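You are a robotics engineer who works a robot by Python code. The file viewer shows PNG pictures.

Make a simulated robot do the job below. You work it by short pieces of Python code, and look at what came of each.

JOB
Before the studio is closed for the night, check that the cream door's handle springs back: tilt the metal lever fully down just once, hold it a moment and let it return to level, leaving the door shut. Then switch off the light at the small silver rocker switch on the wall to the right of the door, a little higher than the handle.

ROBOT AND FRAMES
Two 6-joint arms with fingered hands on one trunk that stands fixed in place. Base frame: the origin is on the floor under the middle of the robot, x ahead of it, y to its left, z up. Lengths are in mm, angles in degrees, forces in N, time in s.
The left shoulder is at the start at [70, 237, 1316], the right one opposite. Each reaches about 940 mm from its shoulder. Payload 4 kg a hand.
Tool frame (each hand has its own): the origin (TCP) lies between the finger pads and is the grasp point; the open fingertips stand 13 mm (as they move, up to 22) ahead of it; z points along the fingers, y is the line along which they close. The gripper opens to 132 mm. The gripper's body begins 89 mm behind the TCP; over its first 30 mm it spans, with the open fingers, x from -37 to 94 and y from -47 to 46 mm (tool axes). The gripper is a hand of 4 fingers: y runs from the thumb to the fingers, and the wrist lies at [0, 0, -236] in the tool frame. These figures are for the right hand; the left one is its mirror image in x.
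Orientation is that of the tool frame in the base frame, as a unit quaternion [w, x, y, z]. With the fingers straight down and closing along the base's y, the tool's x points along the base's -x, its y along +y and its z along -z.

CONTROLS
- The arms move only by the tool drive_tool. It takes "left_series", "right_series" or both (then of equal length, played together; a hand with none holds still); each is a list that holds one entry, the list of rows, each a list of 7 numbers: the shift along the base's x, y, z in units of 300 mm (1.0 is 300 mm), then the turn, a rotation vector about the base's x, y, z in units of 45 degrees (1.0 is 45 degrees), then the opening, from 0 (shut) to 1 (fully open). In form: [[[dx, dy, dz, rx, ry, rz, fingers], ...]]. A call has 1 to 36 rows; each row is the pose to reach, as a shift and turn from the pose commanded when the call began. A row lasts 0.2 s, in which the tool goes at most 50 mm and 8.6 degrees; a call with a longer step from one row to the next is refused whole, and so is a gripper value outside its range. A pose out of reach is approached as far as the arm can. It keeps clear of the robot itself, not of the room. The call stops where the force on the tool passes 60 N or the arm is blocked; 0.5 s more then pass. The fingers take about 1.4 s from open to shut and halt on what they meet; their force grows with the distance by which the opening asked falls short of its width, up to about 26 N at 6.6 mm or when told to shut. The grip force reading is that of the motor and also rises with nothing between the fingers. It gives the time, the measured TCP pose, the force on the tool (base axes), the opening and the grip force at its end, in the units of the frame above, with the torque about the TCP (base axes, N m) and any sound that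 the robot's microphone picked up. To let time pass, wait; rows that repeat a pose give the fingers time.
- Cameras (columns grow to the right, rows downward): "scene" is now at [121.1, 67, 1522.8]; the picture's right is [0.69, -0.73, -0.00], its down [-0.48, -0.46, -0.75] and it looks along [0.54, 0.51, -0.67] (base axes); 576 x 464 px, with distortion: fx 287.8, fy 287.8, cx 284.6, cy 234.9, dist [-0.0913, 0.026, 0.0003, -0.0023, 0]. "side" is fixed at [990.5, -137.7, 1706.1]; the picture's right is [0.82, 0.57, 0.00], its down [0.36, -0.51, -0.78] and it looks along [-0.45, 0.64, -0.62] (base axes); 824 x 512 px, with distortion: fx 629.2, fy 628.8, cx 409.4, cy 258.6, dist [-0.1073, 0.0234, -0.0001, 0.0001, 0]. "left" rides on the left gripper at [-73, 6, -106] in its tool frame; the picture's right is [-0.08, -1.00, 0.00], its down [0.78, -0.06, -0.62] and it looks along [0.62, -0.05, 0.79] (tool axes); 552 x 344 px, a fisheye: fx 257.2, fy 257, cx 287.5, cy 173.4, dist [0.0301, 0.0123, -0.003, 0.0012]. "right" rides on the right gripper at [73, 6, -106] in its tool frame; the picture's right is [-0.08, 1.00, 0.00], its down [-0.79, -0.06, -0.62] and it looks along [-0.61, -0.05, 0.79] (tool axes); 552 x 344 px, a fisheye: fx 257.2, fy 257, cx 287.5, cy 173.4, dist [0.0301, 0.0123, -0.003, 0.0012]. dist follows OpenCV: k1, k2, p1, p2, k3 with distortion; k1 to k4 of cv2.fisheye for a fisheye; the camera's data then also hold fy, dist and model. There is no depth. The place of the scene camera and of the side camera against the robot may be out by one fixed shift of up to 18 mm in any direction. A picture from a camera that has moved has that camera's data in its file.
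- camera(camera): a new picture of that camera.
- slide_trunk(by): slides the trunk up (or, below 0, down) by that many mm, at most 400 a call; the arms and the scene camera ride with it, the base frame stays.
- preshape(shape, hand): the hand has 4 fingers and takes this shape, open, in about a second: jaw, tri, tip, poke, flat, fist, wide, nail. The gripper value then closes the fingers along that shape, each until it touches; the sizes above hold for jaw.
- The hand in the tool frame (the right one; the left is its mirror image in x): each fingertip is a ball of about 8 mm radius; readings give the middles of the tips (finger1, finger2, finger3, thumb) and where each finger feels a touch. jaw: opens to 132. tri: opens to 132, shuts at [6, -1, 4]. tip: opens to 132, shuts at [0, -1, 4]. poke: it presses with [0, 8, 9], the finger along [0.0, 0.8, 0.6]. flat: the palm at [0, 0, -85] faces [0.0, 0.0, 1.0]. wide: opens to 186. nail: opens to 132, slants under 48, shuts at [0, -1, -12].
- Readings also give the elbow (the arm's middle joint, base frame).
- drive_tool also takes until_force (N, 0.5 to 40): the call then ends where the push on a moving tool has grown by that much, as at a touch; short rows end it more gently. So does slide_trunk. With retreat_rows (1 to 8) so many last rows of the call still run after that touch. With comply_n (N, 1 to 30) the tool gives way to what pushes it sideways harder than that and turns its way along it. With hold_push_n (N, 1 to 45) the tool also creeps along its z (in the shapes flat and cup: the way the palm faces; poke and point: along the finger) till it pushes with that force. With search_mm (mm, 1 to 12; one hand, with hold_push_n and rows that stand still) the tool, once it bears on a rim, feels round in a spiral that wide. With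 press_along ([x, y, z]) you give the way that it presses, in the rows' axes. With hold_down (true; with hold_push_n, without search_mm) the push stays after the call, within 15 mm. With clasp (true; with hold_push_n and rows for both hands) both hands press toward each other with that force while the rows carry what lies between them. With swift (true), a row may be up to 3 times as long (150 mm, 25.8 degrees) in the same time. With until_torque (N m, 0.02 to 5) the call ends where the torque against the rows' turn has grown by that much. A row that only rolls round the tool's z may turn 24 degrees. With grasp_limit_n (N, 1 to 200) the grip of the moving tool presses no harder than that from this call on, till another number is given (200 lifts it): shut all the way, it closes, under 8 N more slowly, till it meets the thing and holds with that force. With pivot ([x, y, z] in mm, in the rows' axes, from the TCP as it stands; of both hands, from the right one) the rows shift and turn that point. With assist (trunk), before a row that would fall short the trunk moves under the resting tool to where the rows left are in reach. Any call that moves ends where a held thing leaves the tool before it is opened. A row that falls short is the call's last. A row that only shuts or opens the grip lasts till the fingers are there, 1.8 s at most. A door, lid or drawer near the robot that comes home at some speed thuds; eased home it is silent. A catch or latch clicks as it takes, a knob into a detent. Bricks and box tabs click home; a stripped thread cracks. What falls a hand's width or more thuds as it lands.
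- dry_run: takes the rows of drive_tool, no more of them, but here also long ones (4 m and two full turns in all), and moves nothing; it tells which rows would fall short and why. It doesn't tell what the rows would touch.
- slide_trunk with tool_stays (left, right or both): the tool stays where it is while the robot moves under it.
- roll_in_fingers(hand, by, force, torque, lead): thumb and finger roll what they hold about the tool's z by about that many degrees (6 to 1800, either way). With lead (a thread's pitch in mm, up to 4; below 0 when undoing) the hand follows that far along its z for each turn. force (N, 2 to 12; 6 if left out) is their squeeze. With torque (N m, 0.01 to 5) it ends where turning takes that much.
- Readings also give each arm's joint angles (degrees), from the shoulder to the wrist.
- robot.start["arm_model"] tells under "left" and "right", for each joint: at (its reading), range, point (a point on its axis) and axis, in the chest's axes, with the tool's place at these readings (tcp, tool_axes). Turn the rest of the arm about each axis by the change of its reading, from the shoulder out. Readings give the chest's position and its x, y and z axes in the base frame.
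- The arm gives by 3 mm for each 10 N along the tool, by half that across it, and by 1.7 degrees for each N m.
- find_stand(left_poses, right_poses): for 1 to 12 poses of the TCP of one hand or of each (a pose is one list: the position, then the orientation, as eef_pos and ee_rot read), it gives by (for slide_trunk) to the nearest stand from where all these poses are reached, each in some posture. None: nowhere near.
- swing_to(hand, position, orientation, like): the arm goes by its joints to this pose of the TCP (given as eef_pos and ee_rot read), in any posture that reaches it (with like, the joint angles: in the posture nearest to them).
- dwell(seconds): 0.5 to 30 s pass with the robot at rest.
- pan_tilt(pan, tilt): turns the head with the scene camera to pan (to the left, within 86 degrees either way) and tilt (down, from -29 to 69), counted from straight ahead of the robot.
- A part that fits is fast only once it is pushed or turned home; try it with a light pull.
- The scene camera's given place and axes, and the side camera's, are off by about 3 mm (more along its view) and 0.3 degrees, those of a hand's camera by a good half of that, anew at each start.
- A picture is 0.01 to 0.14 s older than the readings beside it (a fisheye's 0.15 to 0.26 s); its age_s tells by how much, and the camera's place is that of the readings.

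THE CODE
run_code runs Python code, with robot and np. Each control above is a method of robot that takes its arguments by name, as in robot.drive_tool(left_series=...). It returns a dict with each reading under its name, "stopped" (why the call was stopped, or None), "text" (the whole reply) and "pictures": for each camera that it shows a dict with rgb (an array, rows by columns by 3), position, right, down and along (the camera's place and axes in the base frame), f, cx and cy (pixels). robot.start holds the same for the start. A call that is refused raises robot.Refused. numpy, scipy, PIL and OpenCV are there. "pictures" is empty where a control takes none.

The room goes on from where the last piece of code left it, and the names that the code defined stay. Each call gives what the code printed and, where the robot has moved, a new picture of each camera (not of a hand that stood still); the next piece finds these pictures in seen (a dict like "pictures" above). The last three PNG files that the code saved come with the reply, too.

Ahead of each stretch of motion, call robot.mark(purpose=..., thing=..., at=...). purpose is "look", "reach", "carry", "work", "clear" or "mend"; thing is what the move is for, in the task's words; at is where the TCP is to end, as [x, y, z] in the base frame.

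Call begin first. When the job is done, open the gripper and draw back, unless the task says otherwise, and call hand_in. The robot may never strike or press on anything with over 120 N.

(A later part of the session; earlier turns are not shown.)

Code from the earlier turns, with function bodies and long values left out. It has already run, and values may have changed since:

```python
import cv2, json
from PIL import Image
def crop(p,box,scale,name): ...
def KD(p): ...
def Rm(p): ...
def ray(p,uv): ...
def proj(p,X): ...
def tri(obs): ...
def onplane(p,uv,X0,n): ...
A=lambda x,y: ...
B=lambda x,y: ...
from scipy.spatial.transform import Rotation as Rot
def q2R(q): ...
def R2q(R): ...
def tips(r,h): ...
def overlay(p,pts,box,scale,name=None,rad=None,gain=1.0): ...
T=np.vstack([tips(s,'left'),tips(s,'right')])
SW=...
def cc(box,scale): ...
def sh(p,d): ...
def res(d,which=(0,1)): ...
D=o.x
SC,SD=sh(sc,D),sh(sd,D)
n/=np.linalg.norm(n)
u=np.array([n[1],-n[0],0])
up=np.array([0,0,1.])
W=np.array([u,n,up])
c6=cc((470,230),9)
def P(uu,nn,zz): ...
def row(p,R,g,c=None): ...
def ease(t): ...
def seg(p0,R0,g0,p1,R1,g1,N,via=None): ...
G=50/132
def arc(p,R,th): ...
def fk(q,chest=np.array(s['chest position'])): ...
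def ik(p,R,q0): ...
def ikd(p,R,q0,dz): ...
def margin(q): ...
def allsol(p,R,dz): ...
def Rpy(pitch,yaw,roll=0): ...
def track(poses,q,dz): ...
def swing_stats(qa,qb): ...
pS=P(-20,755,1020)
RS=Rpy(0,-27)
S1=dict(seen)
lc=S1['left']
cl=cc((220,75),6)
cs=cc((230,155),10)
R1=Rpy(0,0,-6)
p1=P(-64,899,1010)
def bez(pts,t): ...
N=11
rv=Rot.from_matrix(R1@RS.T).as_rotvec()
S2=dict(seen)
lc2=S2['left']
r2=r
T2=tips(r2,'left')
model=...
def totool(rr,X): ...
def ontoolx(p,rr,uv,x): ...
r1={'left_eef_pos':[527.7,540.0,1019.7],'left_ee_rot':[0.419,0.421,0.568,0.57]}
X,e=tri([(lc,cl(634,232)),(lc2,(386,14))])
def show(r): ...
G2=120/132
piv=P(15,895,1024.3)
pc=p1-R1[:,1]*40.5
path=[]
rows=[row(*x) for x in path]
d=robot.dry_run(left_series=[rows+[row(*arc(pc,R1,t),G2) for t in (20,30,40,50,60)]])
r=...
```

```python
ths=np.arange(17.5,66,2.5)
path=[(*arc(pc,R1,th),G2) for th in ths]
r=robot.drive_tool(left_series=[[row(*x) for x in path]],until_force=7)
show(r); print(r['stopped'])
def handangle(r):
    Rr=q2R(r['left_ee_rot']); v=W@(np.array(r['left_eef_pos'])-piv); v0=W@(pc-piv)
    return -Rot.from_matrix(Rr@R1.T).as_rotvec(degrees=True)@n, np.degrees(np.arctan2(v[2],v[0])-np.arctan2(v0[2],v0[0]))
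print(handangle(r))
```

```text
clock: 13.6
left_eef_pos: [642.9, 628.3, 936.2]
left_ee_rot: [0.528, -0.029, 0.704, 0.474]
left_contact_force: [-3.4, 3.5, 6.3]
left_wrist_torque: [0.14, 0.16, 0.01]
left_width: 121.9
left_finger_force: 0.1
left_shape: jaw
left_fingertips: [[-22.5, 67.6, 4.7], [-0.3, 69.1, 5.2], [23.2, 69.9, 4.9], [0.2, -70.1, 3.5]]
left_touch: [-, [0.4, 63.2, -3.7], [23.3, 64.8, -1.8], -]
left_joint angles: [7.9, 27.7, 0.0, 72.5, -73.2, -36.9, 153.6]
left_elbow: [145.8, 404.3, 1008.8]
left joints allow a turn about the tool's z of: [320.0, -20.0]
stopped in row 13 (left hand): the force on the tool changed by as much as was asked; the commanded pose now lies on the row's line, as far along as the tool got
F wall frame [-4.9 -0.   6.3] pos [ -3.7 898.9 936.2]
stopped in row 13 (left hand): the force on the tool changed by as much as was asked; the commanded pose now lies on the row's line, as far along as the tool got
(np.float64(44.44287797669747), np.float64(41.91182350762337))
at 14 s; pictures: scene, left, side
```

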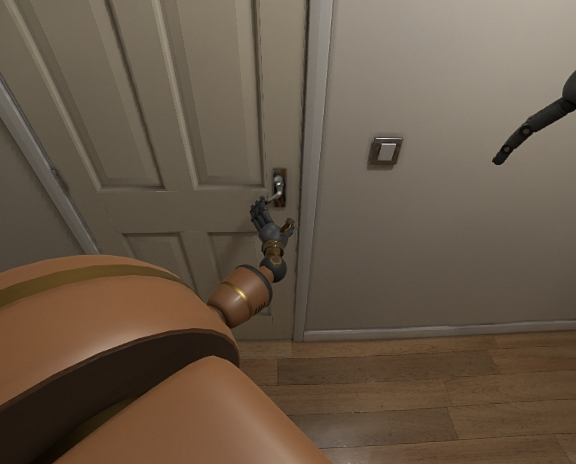

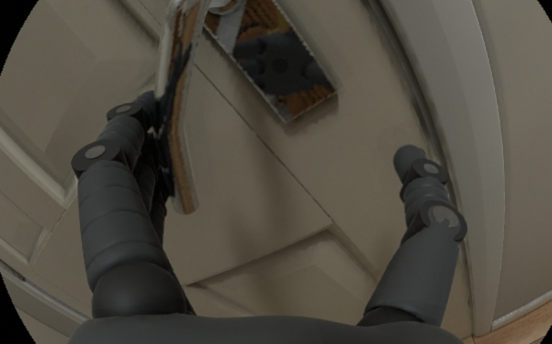

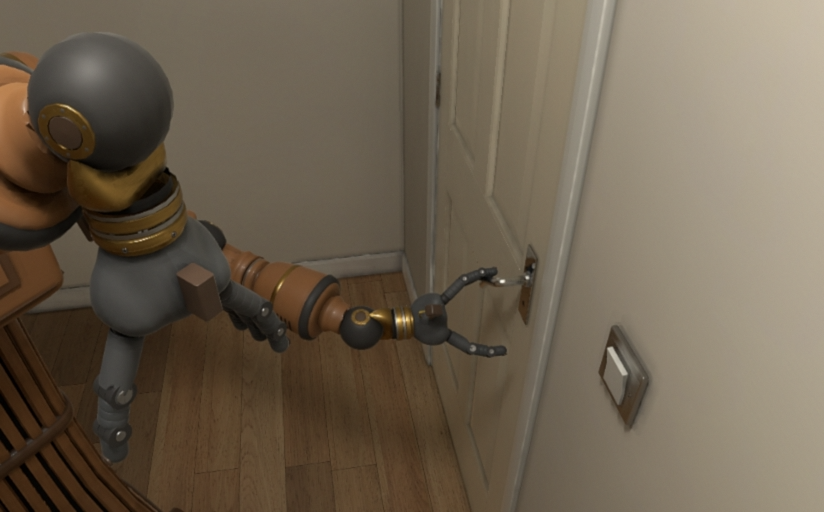

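```python
S3=dict(seen); r3=r
def levpts(th):
    base=np.array([P(-98,893,1018.2),P(-82,893,1020.5),P(-63.4,893,1023),P(-43.6,893,1025),P(-24,893,1024.8),P(-3,893,1024.4)])
    Q=Rot.from_rotvec(-n*np.radians(th)).as_matrix(); return piv+(base-piv)@Q.T
def tipangle(p,uv,nn=892):
    X=W@(onplane(p,uv,P(0,nn,0),n)-piv); return np.degrees(np.arctan2(-X[2],-X[0])),np.hypot(X[0],X[2])
print('level',tipangle(lc2,(262,214)),'now',tipangle(S3['left'],(188,210)))
overlay(S3['left'],levpts(42),(100,0,360,240),4,'a.png',gain=1.8)
pv=[float(x) for x in piv-np.array(r['left_eef_pos'])]
rows=[[0,0,0,*map(float,-n*a/45),G2] for a in (1.5,3,4,4,4,4)]
r=robot.drive_tool(left_series=[rows],pivot=pv)
show(r);print(handangle(r))
```

```text
level (np.float64(3.229210280686916), np.float64(117.57323310991816)) now (np.float64(43.50292624207819), np.float64(116.81971817052182))
clock: 15.3
left_eef_pos: [646.2, 626.1, 937.8]
left_ee_rot: [0.542, -0.052, 0.704, 0.456]
left_contact_force: [-7.9, 9.9, 14.0]
left_mean force: [-6.91, 8.59, 13.06]
left_wrist_torque: [0.28, 0.39, -0.08]
left_width: 120.8
left_finger_force: 0.0
left_shape: jaw
left_fingertips: [[-22.5, 67.6, 4.7], [0.4, 68.6, 3.7], [23.1, 71.8, 4.6], [0.2, -70.1, 3.5]]
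left_touch: [-, [1.6, 64.0, -3.4], [24.1, 65.7, -3.3], -]
left_joint angles: [8.3, 27.3, 0.0, 72.8, -72.4, -37.0, 155.9]
left_elbow: [145.5, 405.2, 1006.1]
left joints allow a turn about the tool's z of: [330.0, -10.0]
F wall frame [-12.6   1.2  14. ] pos [  0.2 899.8 937.8]
(np.float64(48.14913348418928), np.float64(44.172017602386035))
at 15 s; pictures: scene, left, side, a.png
```

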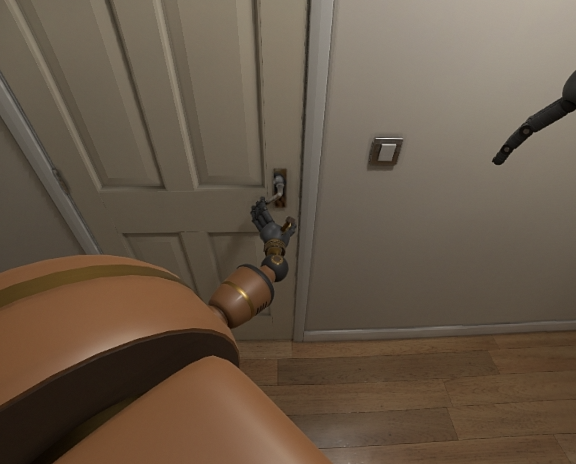

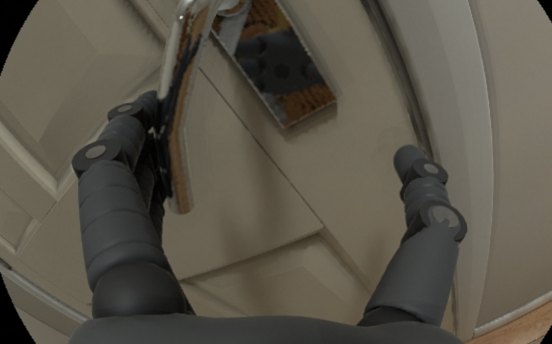

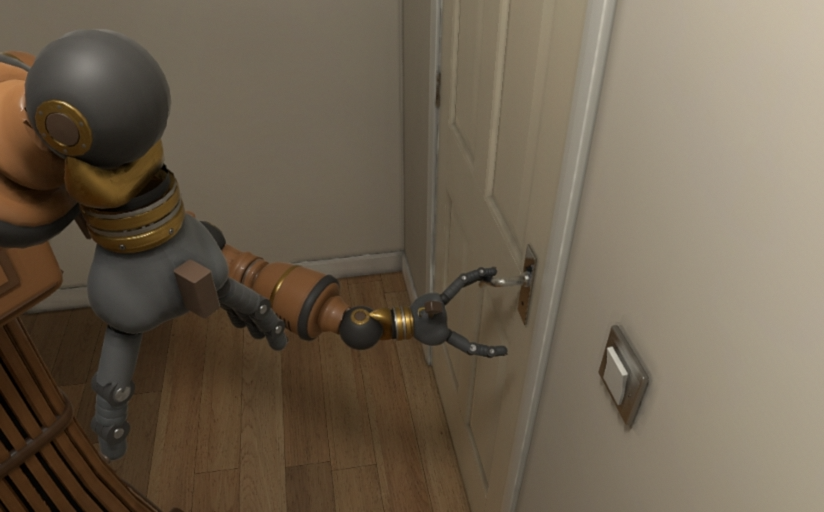

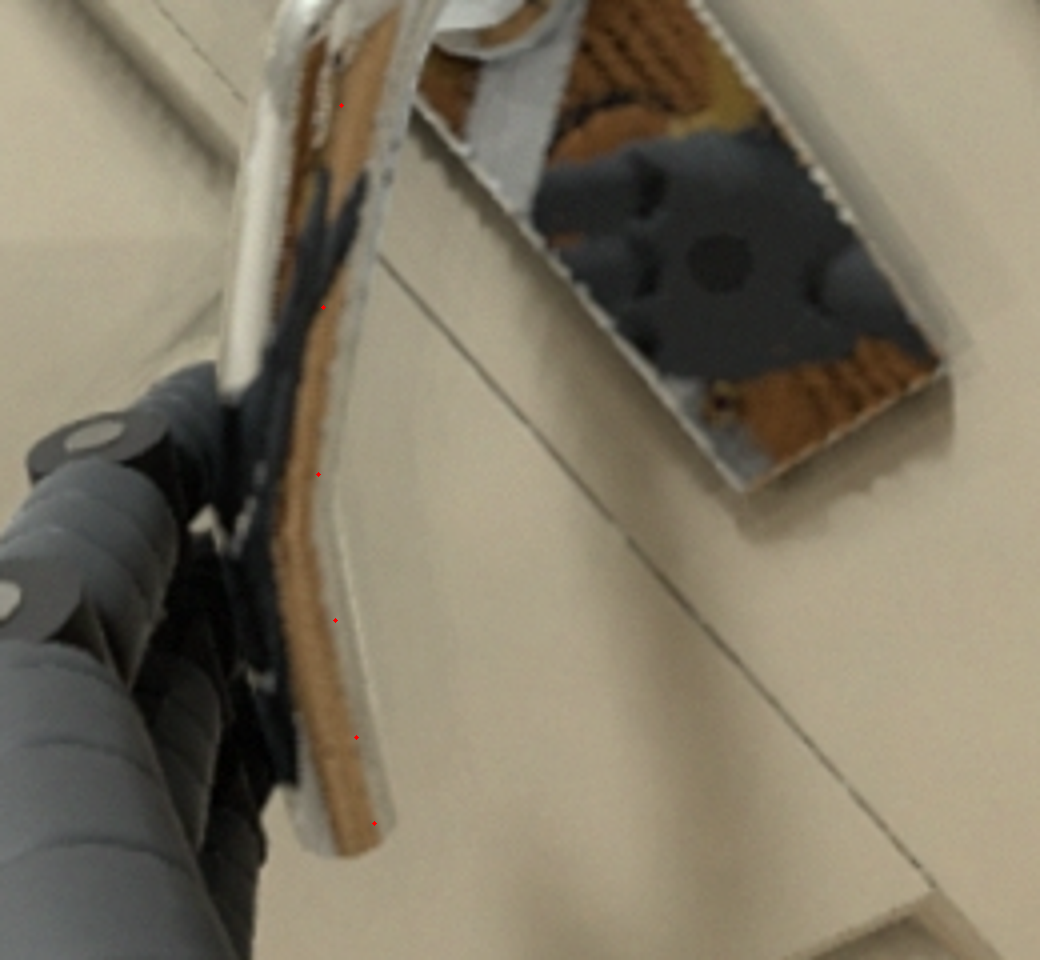

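```python
S4=dict(seen); print('now',tipangle(S4['left'],(180,211)))
robot.mark(purpose="work",thing="the door's metal lever: hold it down a moment",at=r['left_eef_pos'])
r=robot.dwell(seconds=1.0); print(r['left_contact_force'],r['left_eef_pos'])
# commanded pose: about 48.5 deg on the arc
thc=48.4
pa,Ra=arc(pc,R1,thc); print(W@pa, W@np.array(r['left_eef_pos']))
pcm=np.array(r['left_eef_pos'])-np.array(r['left_contact_force'])*0.15
cmd={'p':pcm,'R':Ra,'g':G2}
N=13;path=[]
for i in range(1,N+1):
    t=ease(i/N); p,R=arc(pc,R1,thc+(-6-thc)*t); path.append((p+(pcm-pa)*(1-t),R,G2))
robot.mark(purpose="work",thing="the door's metal lever: let it return to level",at=[float(x) for x in path[-1][0]])
r=robot.drive_tool(left_series=[[row(*x) for x in path]]); cmd=dict(zip('pRg',path[-1]))
show(r);print(handangle(r),W@cmd['p'])
```

```text
now (np.float64(42.714632547935146), np.float64(118.67698025792005))
[-10.6, 11.5, 15.1] [645.2, 627.0, 940.1]
[  6.2 899.  932.2] [ -1.1 899.7 940.1]
clock: 19.2
left_eef_pos: [601.0, 670.4, 971.0]
left_ee_rot: [0.28, 0.272, 0.652, 0.65]
left_contact_force: [-0.8, 0.2, 0.7]
left_wrist_torque: [0.01, 0.02, -0.03]
left_width: 119.7
left_finger_force: 0.0
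left_shape: jaw
left_fingertips: [[-23.4, 67.8, 5.6], [-0.4, 67.9, 4.4], [23.1, 67.8, 5.0], [0.2, -70.1, 3.5]]
left_joint angles: [-0.7, 38.4, 0.0, 82.5, -59.4, -39.9, 101.0]
left_elbow: [97.9, 459.2, 1035.8]
left joints allow a turn about the tool's z of: [270.0, -70.0]
heard: thud
F wall frame [-0.7 -0.4  0.7] pos [-63.1 898.1 971. ]
(np.float64(-5.339874240641212), np.float64(-1.8007653876723264)) [-65.1 899.  977.8]
at 19 s; pictures: scene, right, left, side
```

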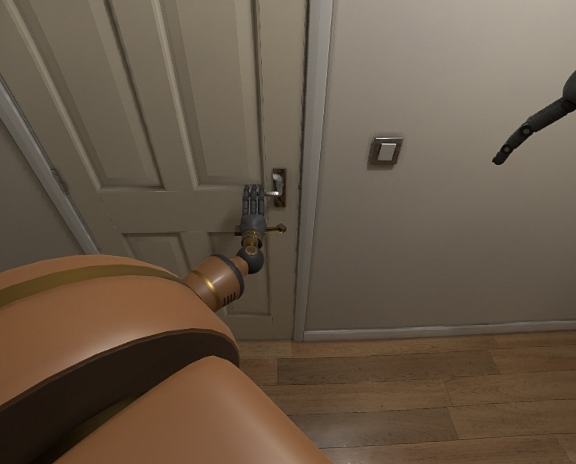

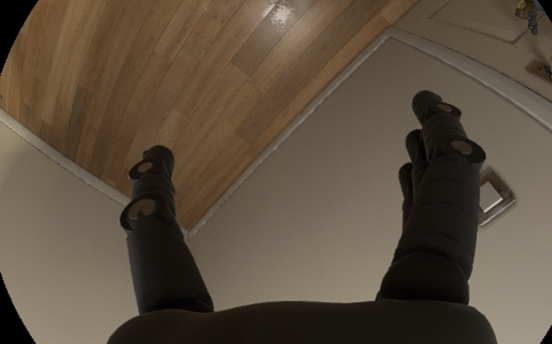

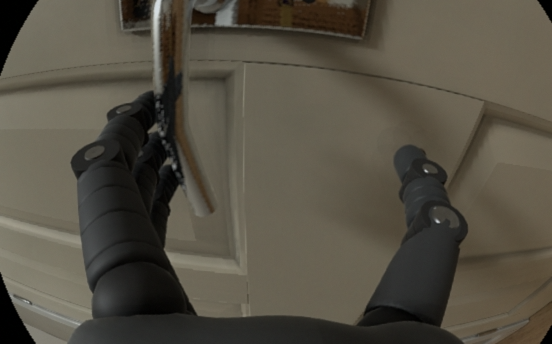

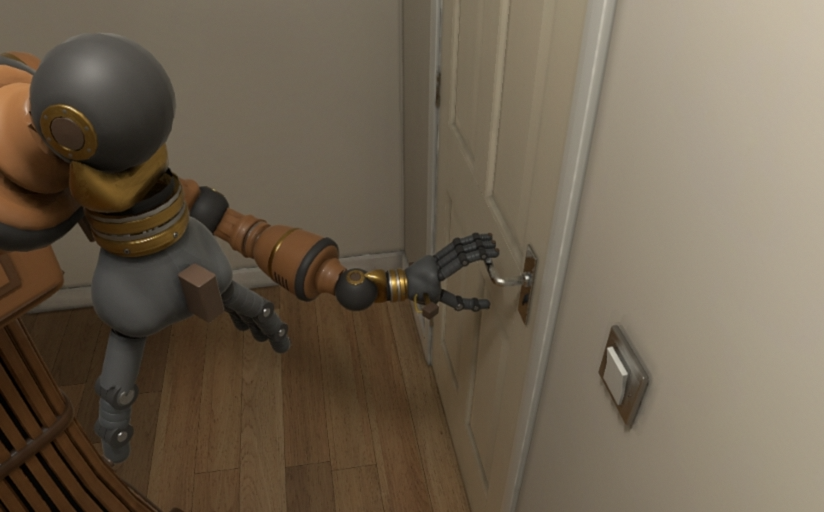

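```python
S5=dict(seen); r5=r
print('lever tip angle (3.2 = level)',tipangle(S5['left'],(204,212)))
def cr_(p,box,sc_,g=1.5):
    im=Image.fromarray(np.clip(p['rgb']*g,0,255).astype(np.uint8)).crop(box); return np.array(im.resize((im.width*sc_,im.height*sc_),Image.BICUBIC))
Image.fromarray(np.hstack([cr_(x['side'],(470,200,580,340),4) for x in (S1,S4,S5)])).save('a.png')
for nm,S in (('held',S4),('now',S5)):
  for box in [(520,60,585,200),(522,240,545,330),(470,380,520,500)]:
    a=cv2.cvtColor(S1['side']['rgb'],cv2.COLOR_RGB2GRAY).astype(np.float32)[box[1]:box[3],box[0]:box[2]]
    b=cv2.cvtColor(S[ 'side']['rgb'],cv2.COLOR_RGB2GRAY).astype(np.float32)[box[1]:box[3],box[0]:box[2]]
    print(nm,box,np.round(cv2.findTransformECC(a,b,np.eye(2,3,dtype=np.float32),cv2.MOTION_TRANSLATION)[1][:,2],2).tolist())
df=np.abs(S1['side']['rgb'].astype(float)-S5['side']['rgb']).mean(2)
Image.fromarray(np.clip(df*6,0,255).astype(np.uint8)).save('b.png')
print(T[:0], tips(r,'left')@W.T)
```

```text
lever tip angle (3.2 = level) (np.float64(3.5173336104517197), np.float64(114.95799185673158))
held (520, 60, 585, 200) [-0.6200000047683716, 3.180000066757202]
held (522, 240, 545, 330) [-0.6399999856948853, 0.1899999976158142]
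held (470, 380, 520, 500) [0.019999999552965164, 0.8299999833106995]
now (520, 60, 585, 200) [-0.5400000214576721, 2.6600000858306885]
now (522, 240, 545, 330) [-0.33000001311302185, 0.15000000596046448]
now (470, 380, 520, 500) [-0.07999999821186066, 0.7200000286102295]
[] [[ -40.4  903.6 1039.1]
 [ -63.4  902.4 1038.9]
 [ -86.9  903.  1038.5]
 [ -62.4  901.8  900.9]]
at 19 s; pictures: a.png, b.png
```

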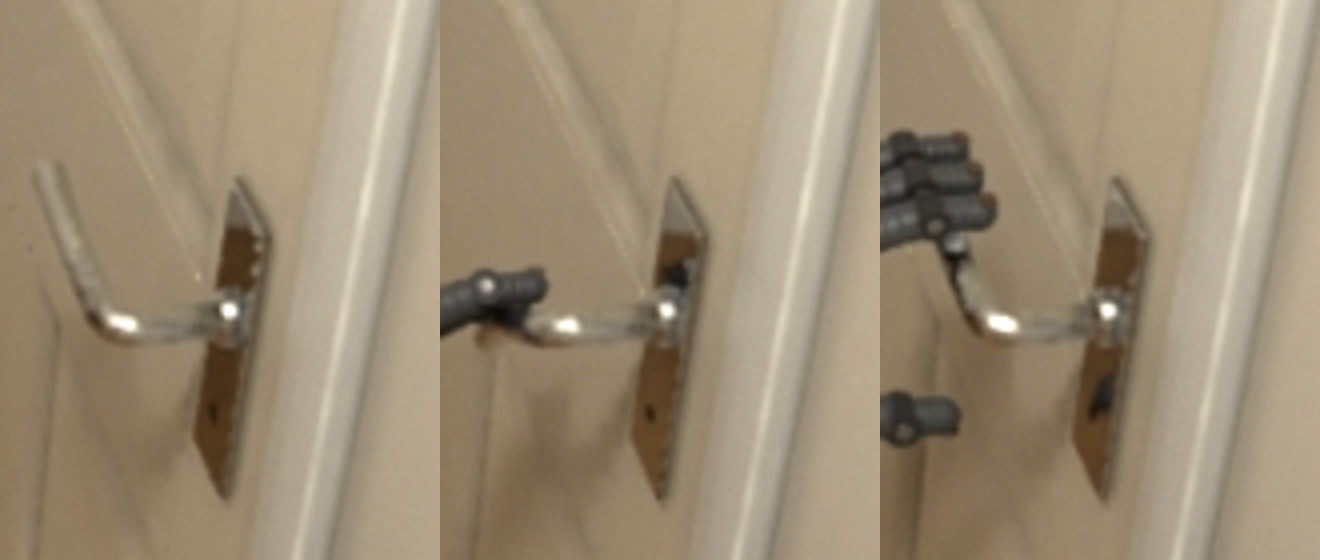

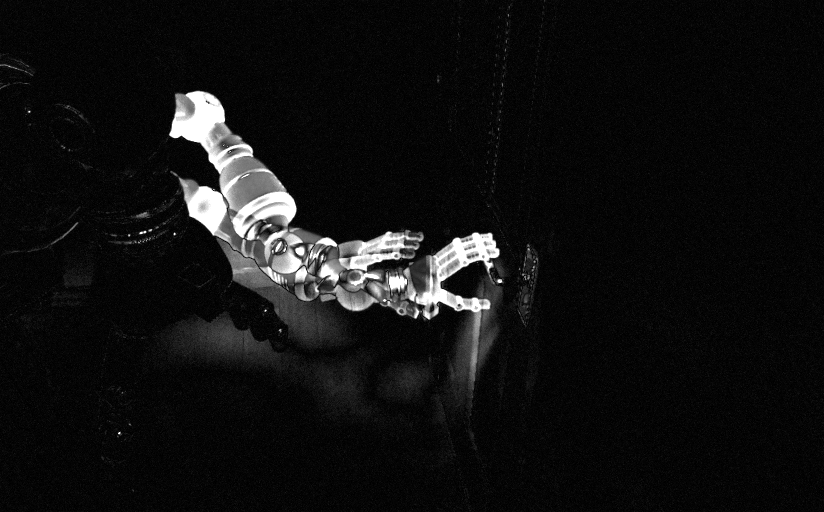

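```python
cmd={'p':np.array(r['left_eef_pos']),'R':q2R(r['left_ee_rot']),'g':G2}
pb=P(-45,825,1000)
path=[(bez([cmd['p'],P(-63,880,985),P(-60,845,988),pb],ease(i/6)),cmd['R'],G2) for i in range(1,7)]
for p,R,g in path: print(W@p)
robot.mark(purpose="clear",thing="the door's metal lever",at=[float(x) for x in pb])
r=robot.drive_tool(left_series=[[row(*x) for x in path]]); cmd=dict(zip('pRg',path[-1])); show(r)
robot.mark(purpose="reach",thing="the silver rocker switch",at=[float(x) for x in P(337,920,1160)])
r=robot.preshape(shape='poke',hand='left'); show(r)
```

```text
[-63.  894.3 973.7]
[-62.3 881.9 979.8]
[-59.6 862.3 986.2]
[-54.1 842.3 992.4]
[-47.9 829.2 997.7]
[ -45.  825. 1000.]
clock: 20.8
left_eef_pos: [561.6, 606.9, 1000.6]
left_ee_rot: [0.279, 0.272, 0.652, 0.65]
left_contact_force: [0.2, 0.0, 0.4]
left_wrist_torque: [-0.03, 0.02, 0.03]
left_width: 119.7
left_finger_force: 0.0
left_shape: jaw
left_fingertips: [[-23.4, 67.8, 5.6], [-0.4, 67.9, 4.4], [23.1, 67.8, 5.0], [0.2, -70.1, 3.5]]
left_joint angles: [-10.2, 39.0, 0.0, 100.6, -53.4, -50.8, 93.2]
left_elbow: [51.1, 462.9, 1035.1]
left joints allow a turn about the tool's z of: [260.0, -80.0]
F wall frame [0.1 0.1 0.4] pos [ -44.9  825.7 1000.6]
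clock: 22.4
left_eef_pos: [561.6, 607.2, 1000.6]
left_ee_rot: [0.28, 0.272, 0.652, 0.65]
left_contact_force: [0.4, -0.6, 0.0]
left_wrist_torque: [0.04, 0.02, -0.01]
left_width: 0.0
left_finger_force: 0.1
left_shape: poke
left_fingertips: [[-23.0, 8.7, -30.2], [0.4, 10.8, -28.9], [22.8, 10.1, -32.1], [0.5, 2.9, 3.9]]
left_joint angles: [-10.2, 39.0, 0.0, 100.5, -53.5, -50.8, 93.3]
left_elbow: [51.1, 462.9, 1035.1]
F wall frame [ 0.7 -0.1  0. ] pos [ -45.1  825.9 1000.6]
at 22 s; pictures: scene, left, side
```

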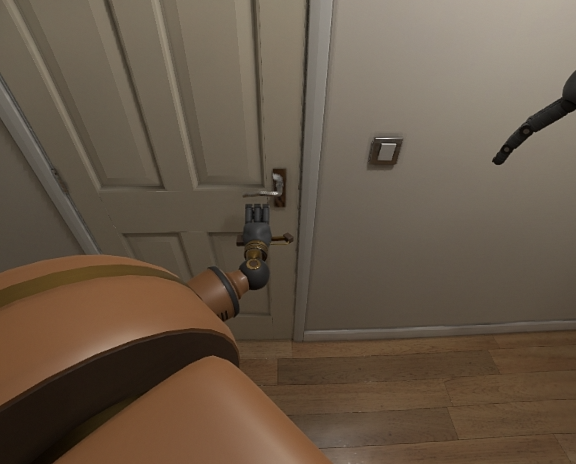

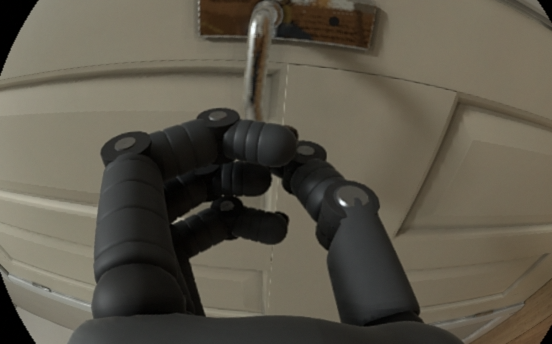

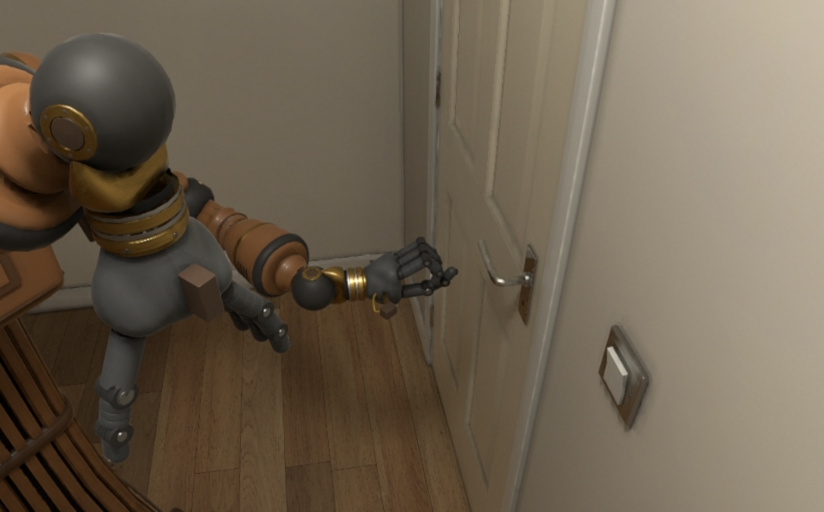

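```python
S6=dict(seen); print('lever',tipangle(S6['left'],(254,121)))
RW=Rpy(14,-10); tipT=np.array([0.5,2.9,3.9])
tgt=P(337,933,1162)
pW=tgt-n*(8+55)-RW@tipT
N=15;rv=Rot.from_matrix(RW@cmd['R'].T).as_rotvec()
path=[(bez([cmd['p'],P(60,800,1070),P(300,790,1160),pW],ease(i/N)),Rot.from_rotvec(rv*ease(i/N)).as_matrix()@cmd['R'],1.0) for i in range(1,N+1)]
q=np.array(r['left_joint angles']);pp=cmd['p']
for p,R,g in path+[(pW+n*65,RW,1)]:
    q,e=ik(p,R,q);print(W@p,round(np.linalg.norm(p-pp)),q,round(margin(q)),fk(q)[2][5]);pp=p
rows=[row(*x) for x in path]
d=robot.dry_run(left_series=[rows+[row(pW+n*65,RW,1.0)]]);print(d['text'])
if 'every row is in reach' in d['text']:
    r=robot.drive_tool(left_series=[rows]); cmd=dict(zip('pRg',path[-1])); show(r)
```

```text
lever (np.float64(0.5090778477627502), np.float64(74.21938380910895))
[ -41.5  824.2 1002.3] 4 [-10.2  38.9   0.  101.  -53.1 -50.8  92.7] 43 [ 392.7  439.4 1002.6]
[ -30.7  821.8 1009.2] 13 [ -9.3  38.    0.  102.3 -51.5 -51.2  89.6] 42 [ 397.6  431.  1011.3]
[ -11.5  818.3 1020.5] 23 [ -7.3  36.2   0.  104.1 -49.1 -51.6  84.2] 40 [ 407.   416.4 1025.7]
[  16.7  814.1 1035.9] 32 [ -3.9  32.7   0.  106.  -46.4 -52.2  76.5] 38 [ 421.7  395.4 1045.1]
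[  53.8  810.2 1054.5] 42 [  1.1  27.4   0.  107.1 -44.  -52.9  66.9] 37 [ 442.6  368.7 1068.6]
[  98.2  807.4 1075.2] 49 [  7.2  20.6   0.  106.9 -42.6 -53.6  56.9] 37 [ 469.2  338.1 1094.8]
[ 146.9  806.8 1096.2] 53 [ 14.   13.4   0.  104.8 -42.5 -54.3  48.3] 36 [ 500.4  306.3 1121.7]
[ 195.5  809.2 1115.8] 52 [ 20.8   7.2   0.  100.7 -43.6 -54.8  42.3] 30 [ 533.9  276.8 1147.3]
[ 239.8  815.  1132.3] 48 [ 27.1   2.7   0.   95.3 -44.8 -55.1  39.1] 26 [ 567.   252.8 1169.8]
[ 276.3  823.8 1144.9] 40 [ 32.8   0.    0.   89.3 -45.6 -55.1  37.9] 23 [ 597.2  236.4 1187.8]
[ 303.3  834.7 1153.2] 30 [ 37.5  -1.1   0.   83.5 -45.6 -54.9  37.9] 22 [ 622.6  227.9 1201. ]
[ 320.9  846.1 1157.7] 21 [ 41.1  -1.3   0.   78.6 -45.1 -54.4  38.2] 22 [ 642.1  226.  1209.5]
[ 330.8  856.2 1159.6] 14 [ 43.5  -1.    0.   74.9 -44.3 -53.8  38.5] 22 [ 655.6  228.  1214.4]
[ 335.4  863.1 1160.1] 8 [ 45.   -0.6   0.   72.7 -43.7 -53.3  38.6] 22 [ 663.3  230.8 1216.7]
[ 336.7  865.5 1160.1] 3 [ 45.4  -0.5   0.   72.  -43.5 -53.1  38.7] 23 [ 665.9  232.1 1217.3]
[ 336.7  930.5 1160.1] 65 [ 54.5   4.1   0.   54.6 -43.  -45.5  44. ] 27 [ 712.5  277.3 1217.3]
every row is in reach
left fingertips at the last pose, as now bent (base frame): [[893.0, 372.0, 1177.0], [882.0, 391.0, 1179.0], [866.0, 409.0, 1179.0], [907.0, 408.0, 1163.0]]
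Traceback (most recent call last):
  File "code20", line 14, in <module>
    r=robot.drive_tool(left_series=[rows]); cmd=dict(zip('pRg',path[-1])); show(r)
Refused: row 7 steps farther than a row can; nothing moved
at 22 s; pictures: scene, side
```

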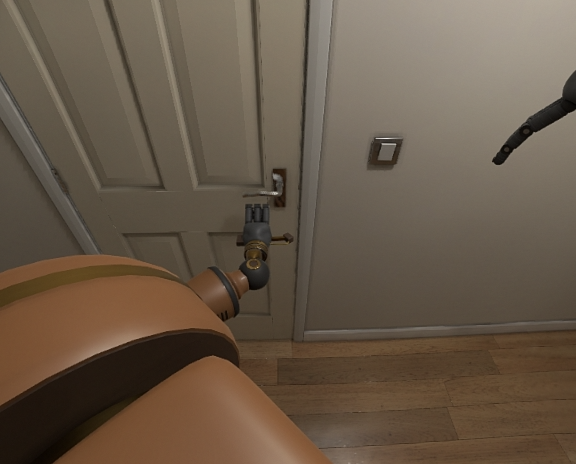

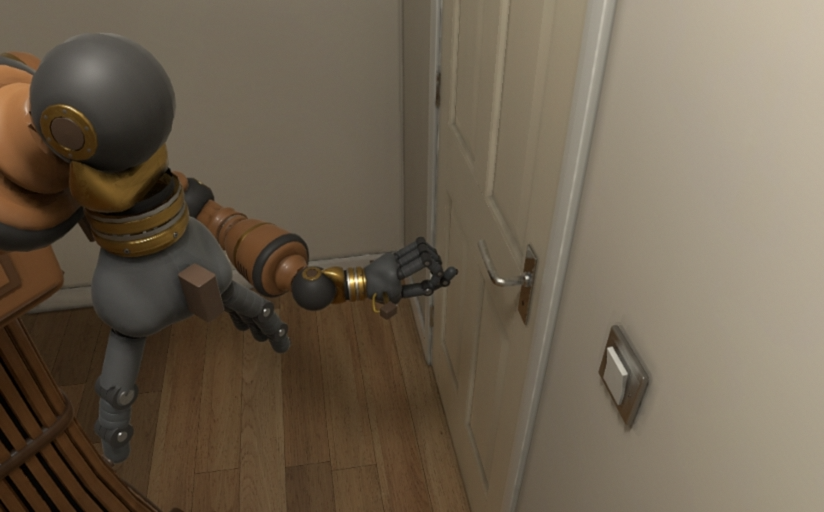

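```python
RW=Rpy(14,-16)
pW=tgt-n*(8+55)-RW@tipT
N=17;rv=Rot.from_matrix(RW@cmd['R'].T).as_rotvec()
path=[(bez([cmd['p'],P(60,815,1065),P(290,815,1160),pW],ease(i/N)),Rot.from_rotvec(rv*ease(i/N)).as_matrix()@cmd['R'],1.0) for i in range(1,N+1)]
print(np.linalg.norm(np.diff([x[0] for x in path],axis=0),axis=1).max())
rows=[row(*x) for x in path]
d=robot.dry_run(left_series=[rows+[row(pW+n*65,RW,1.0)]]);print(d['text'])
if 'every row is in reach' in d['text']:
    r=robot.drive_tool(left_series=[rows]); cmd=dict(zip('pRg',path[-1])); show(r)
```

```text
46.235580738410064
every row is in reach
left fingertips at the last pose, as now bent (base frame): [[890.0, 373.0, 1177.0], [880.0, 394.0, 1179.0], [866.0, 413.0, 1179.0], [907.0, 408.0, 1163.0]]
clock: 26.3
left_eef_pos: [857.4, 361.9, 1160.5]
left_ee_rot: [0.315, 0.406, 0.676, 0.528]
left_contact_force: [0.8, 0.4, 0.3]
left_wrist_torque: [0.02, -0.02, 0.03]
left_width: 0.0
left_finger_force: 0.0
left_shape: poke
left_fingertips: [[-22.9, 11.4, -32.7], [-0.5, 11.0, -32.9], [22.8, 11.1, -33.4], [-0.2, 0.1, 3.9]]
left_joint angles: [43.8, 2.0, 0.0, 75.3, -33.9, -50.7, 31.4]
left_elbow: [338.7, 250.2, 1079.6]
left joints allow a turn about the tool's z of: [200.0, -140.0]
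F wall frame [0.3 0.9 0.3] pos [ 336.9  867.5 1160.5]
at 26 s; pictures: scene, left, side
```

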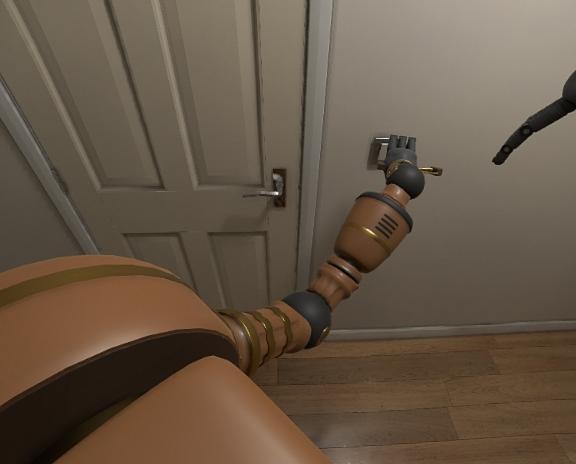

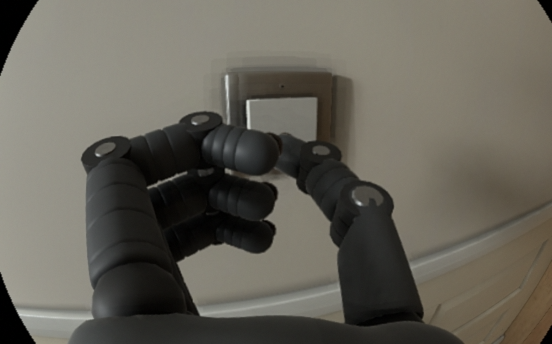

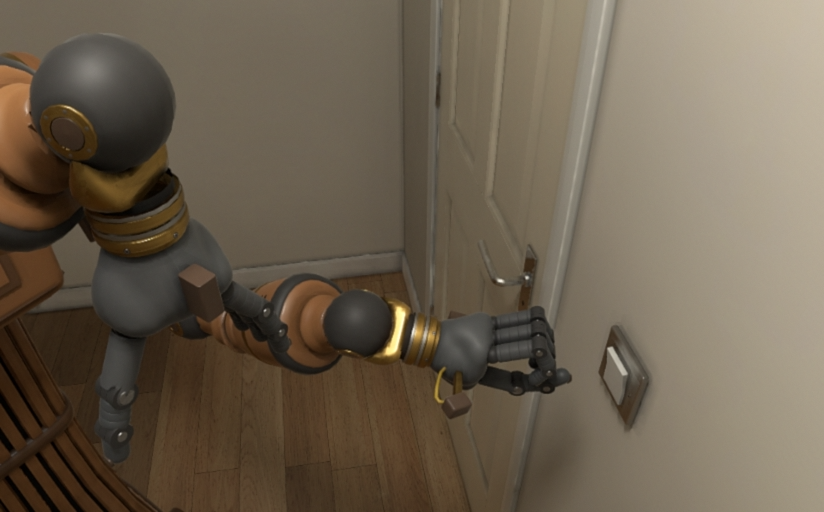

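```python
S7=dict(seen); l7=S7['left']; T7=tips(r,'left'); print(T7@W.T)
overlay(l7,np.vstack([SW+D,tgt]),(205,55,365,195),7,'a.png',gain=1.5)
overlay(sh(S7['side'],D),np.vstack([SW+D,tgt,T7]),(520,300,660,440),7,'b.png',gain=1.5)
c7=cc((590,315),8)
for nm,a,b in [('TR',(247,99.5),c7(260,485)),('BR',(316.5,97.5),c7(225,718))]:
    X,e=tri([(l7,a),(SD,b)]);print(nm,W@X,e)
```

```text
[[ 351.   833.4 1179.5]
 [ 329.4  839.3 1179.2]
 [ 306.9  845.2 1179.5]
 [ 338.2  871.1 1159.6]]
TR [ 358.3  932.  1172.2] [0.7, 0.7]
BR [ 357.5  939.7 1117.2] [1.0, 1.0]
at 26 s; pictures: a.png, b.png
```

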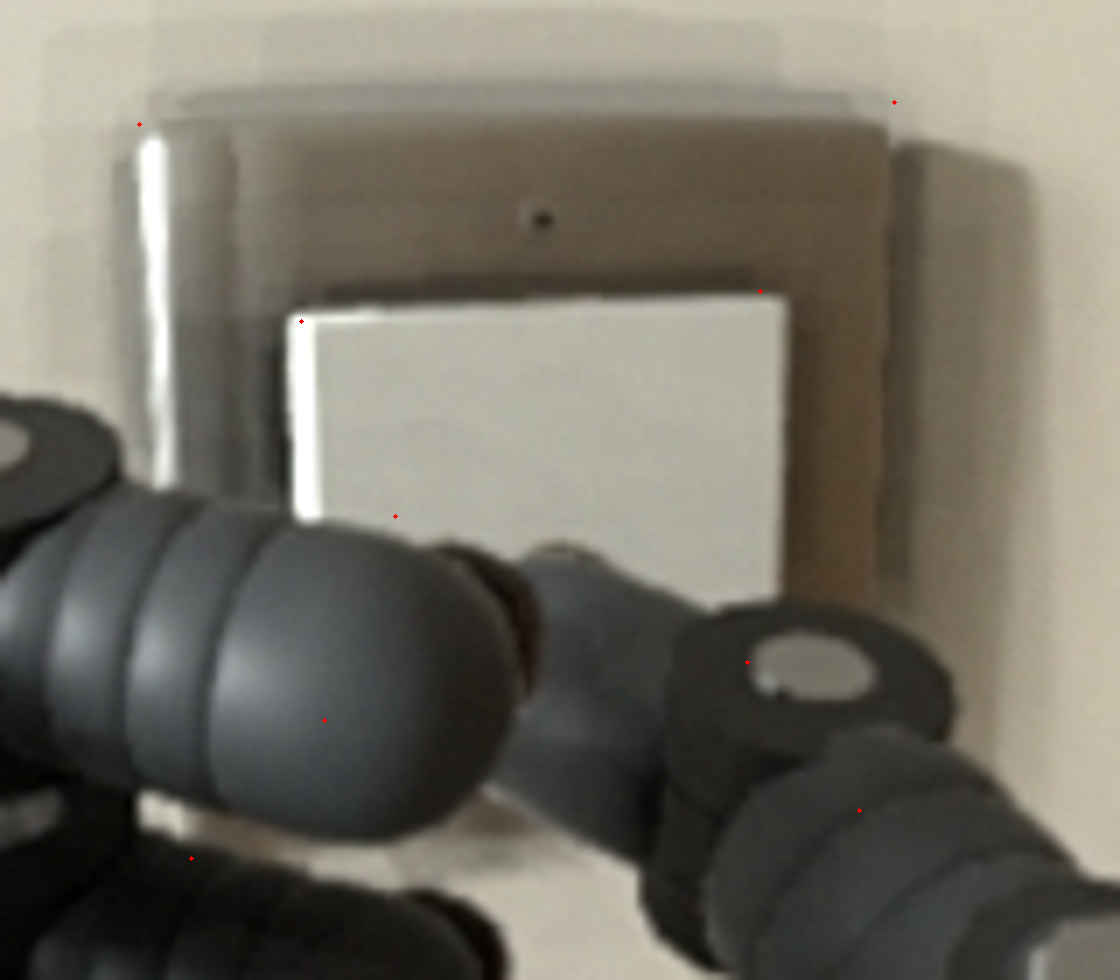

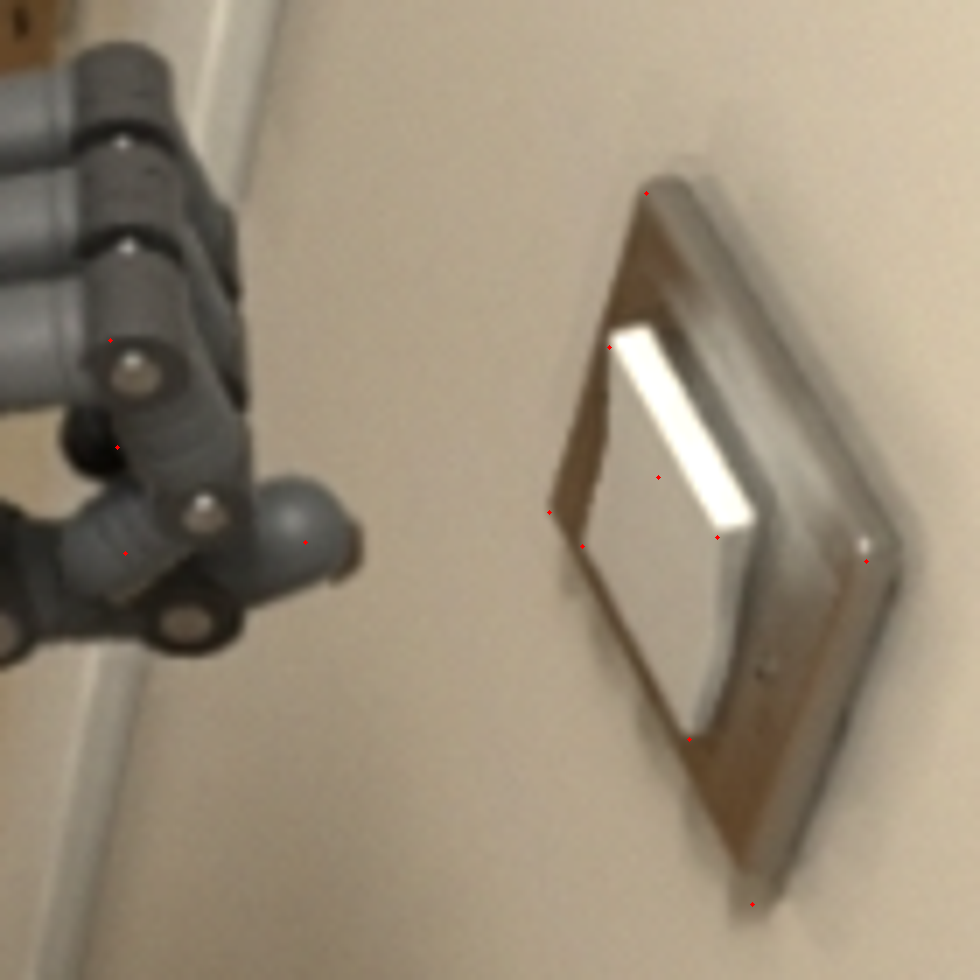

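```python
ds=list(np.arange(5,51,5))+list(np.arange(53,69,3))
rows=[row(pW+n*d_+up*2*min(1,d_/30)-u*1*min(1,d_/30),RW,1.0) for d_ in ds]
robot.mark(purpose="work",thing="the silver rocker switch: press its raised upper half to switch the light off",at=[float(x) for x in pW+n*60+up*2])
r=robot.drive_tool(left_series=[rows],until_force=7); show(r); print(tips(r,'left')@W.T)
```

```text
clock: 29.9
left_eef_pos: [897.0, 402.0, 1162.8]
left_ee_rot: [0.316, 0.406, 0.675, 0.528]
left_contact_force: [-2.3, -1.7, -0.6]
left_wrist_torque: [-0.04, 0.01, -0.02]
left_width: 0.0
left_finger_force: 0.1
left_shape: poke
left_fingertips: [[-22.9, 11.4, -32.7], [-0.5, 11.0, -32.9], [22.8, 11.1, -33.4], [0.0, 1.0, 3.2]]
left_touch: [-, -, -, [6.6, 4.1, 13.9]]
left_joint angles: [51.4, 6.0, 0.0, 61.0, -32.2, -44.0, 34.1]
left_elbow: [366.9, 276.6, 1117.6]
left joints allow a turn about the tool's z of: [200.0, -130.0]
heard: click
stopped in row 16 (left hand): the force on the tool changed by as much as was asked; the commanded pose now lies on the row's line, as far along as the tool got
F wall frame [-0.4 -2.8 -0.6] pos [ 335.7  923.9 1162.8]
[[ 349.7  889.7 1181.7]
 [ 328.1  895.6 1181.4]
 [ 305.6  901.6 1181.7]
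 [ 336.6  927.1 1163. ]]
at 30 s; pictures: scene, left, side
```

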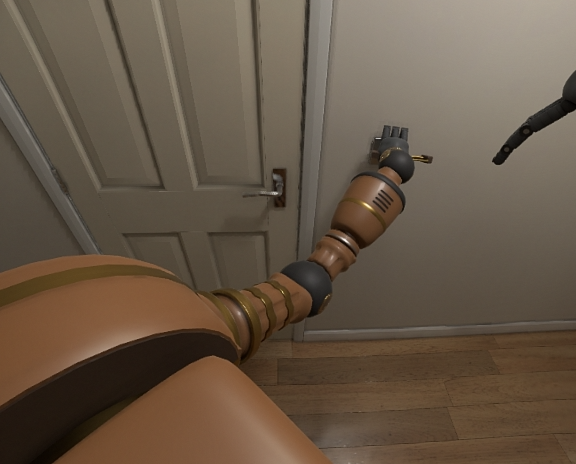

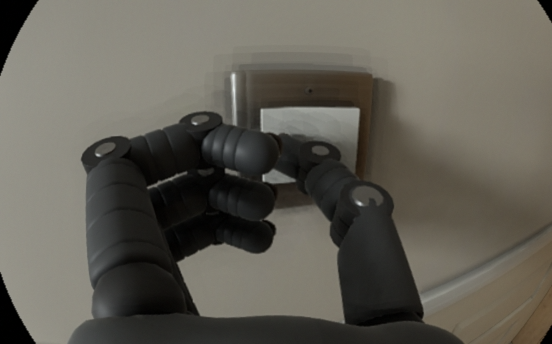

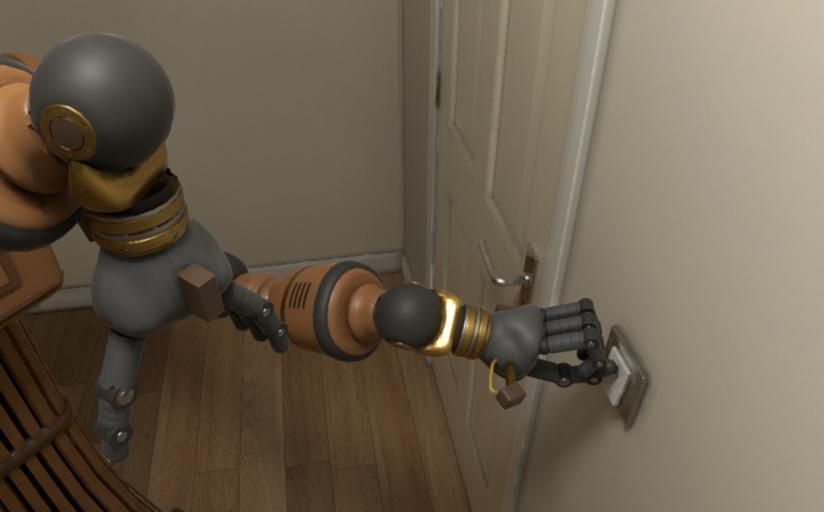

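```python
S8=dict(seen)
cmd={'p':np.array(r['left_eef_pos']),'R':RW,'g':1.0}
pe=P(285,790,1150)
path=[(bez([cmd['p'],P(336,850,1162),pe],ease(i/8)),RW,1.0) for i in range(1,9)]
rows=[row(*x) for x in path]
d=robot.dry_run(left_series=[rows]);print(d['text'])
robot.mark(purpose="clear",thing="the silver rocker switch",at=[float(x) for x in pe])
r=robot.drive_tool(left_series=[rows]); cmd=dict(zip('pRg',path[-1])); show(r)
sd9=robot.camera(camera='side')['pictures']['side']
Image.fromarray(np.hstack([cr_(x,(585,315,665,440),6,1.3) for x in (S1['side'],S8['side'],sd9)])).save('a.png')
Image.fromarray(np.hstack([cr_(x,(465,225,565,335),6,1.4) for x in (S1['side'],sd9)])).save('b.png')
for x in (S1['side'],S7['side'],S8['side'],sd9): print(x['rgb'][20:250,650:800].mean((0,1)),x['rgb'][400:500,300:400].mean((0,1)))
```

```text
every row is in reach
left fingertips at the last pose, as now bent (base frame): [[751.0, 312.0, 1169.0], [740.0, 332.0, 1169.0], [729.0, 352.0, 1169.0], [769.0, 347.0, 1151.0]]
clock: 31.9
left_eef_pos: [766.4, 346.2, 1149.2]
left_ee_rot: [0.316, 0.406, 0.676, 0.528]
left_contact_force: [0.2, 0.2, 0.9]
left_wrist_torque: [-0.03, 0.0, -0.02]
left_width: 0.0
left_finger_force: 0.2
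left_shape: poke
left_fingertips: [[-22.9, 11.4, -32.7], [-0.5, 11.0, -32.9], [22.8, 11.1, -33.4], [0.1, 0.4, 3.4]]
left_joint angles: [29.9, 0.2, 0.0, 98.3, -32.2, -58.5, 25.6]
left_elbow: [277.0, 237.7, 1019.3]
left joints allow a turn about the tool's z of: [190.0, -140.0]
F wall frame [-0.   0.3  0.9] pos [ 284.9  791.3 1149.2]
[172.3 161.4 142.7] [86.  64.9 42.7]
[172.2 161.4 142.7] [82.6 62.2 40.7]
[171.8 161.  142.5] [79.  59.6 38.9]
[171.8 161.1 142.5] [81.9 61.7 40.5]
at 32 s; pictures: scene, left, side, a.png, b.png
```

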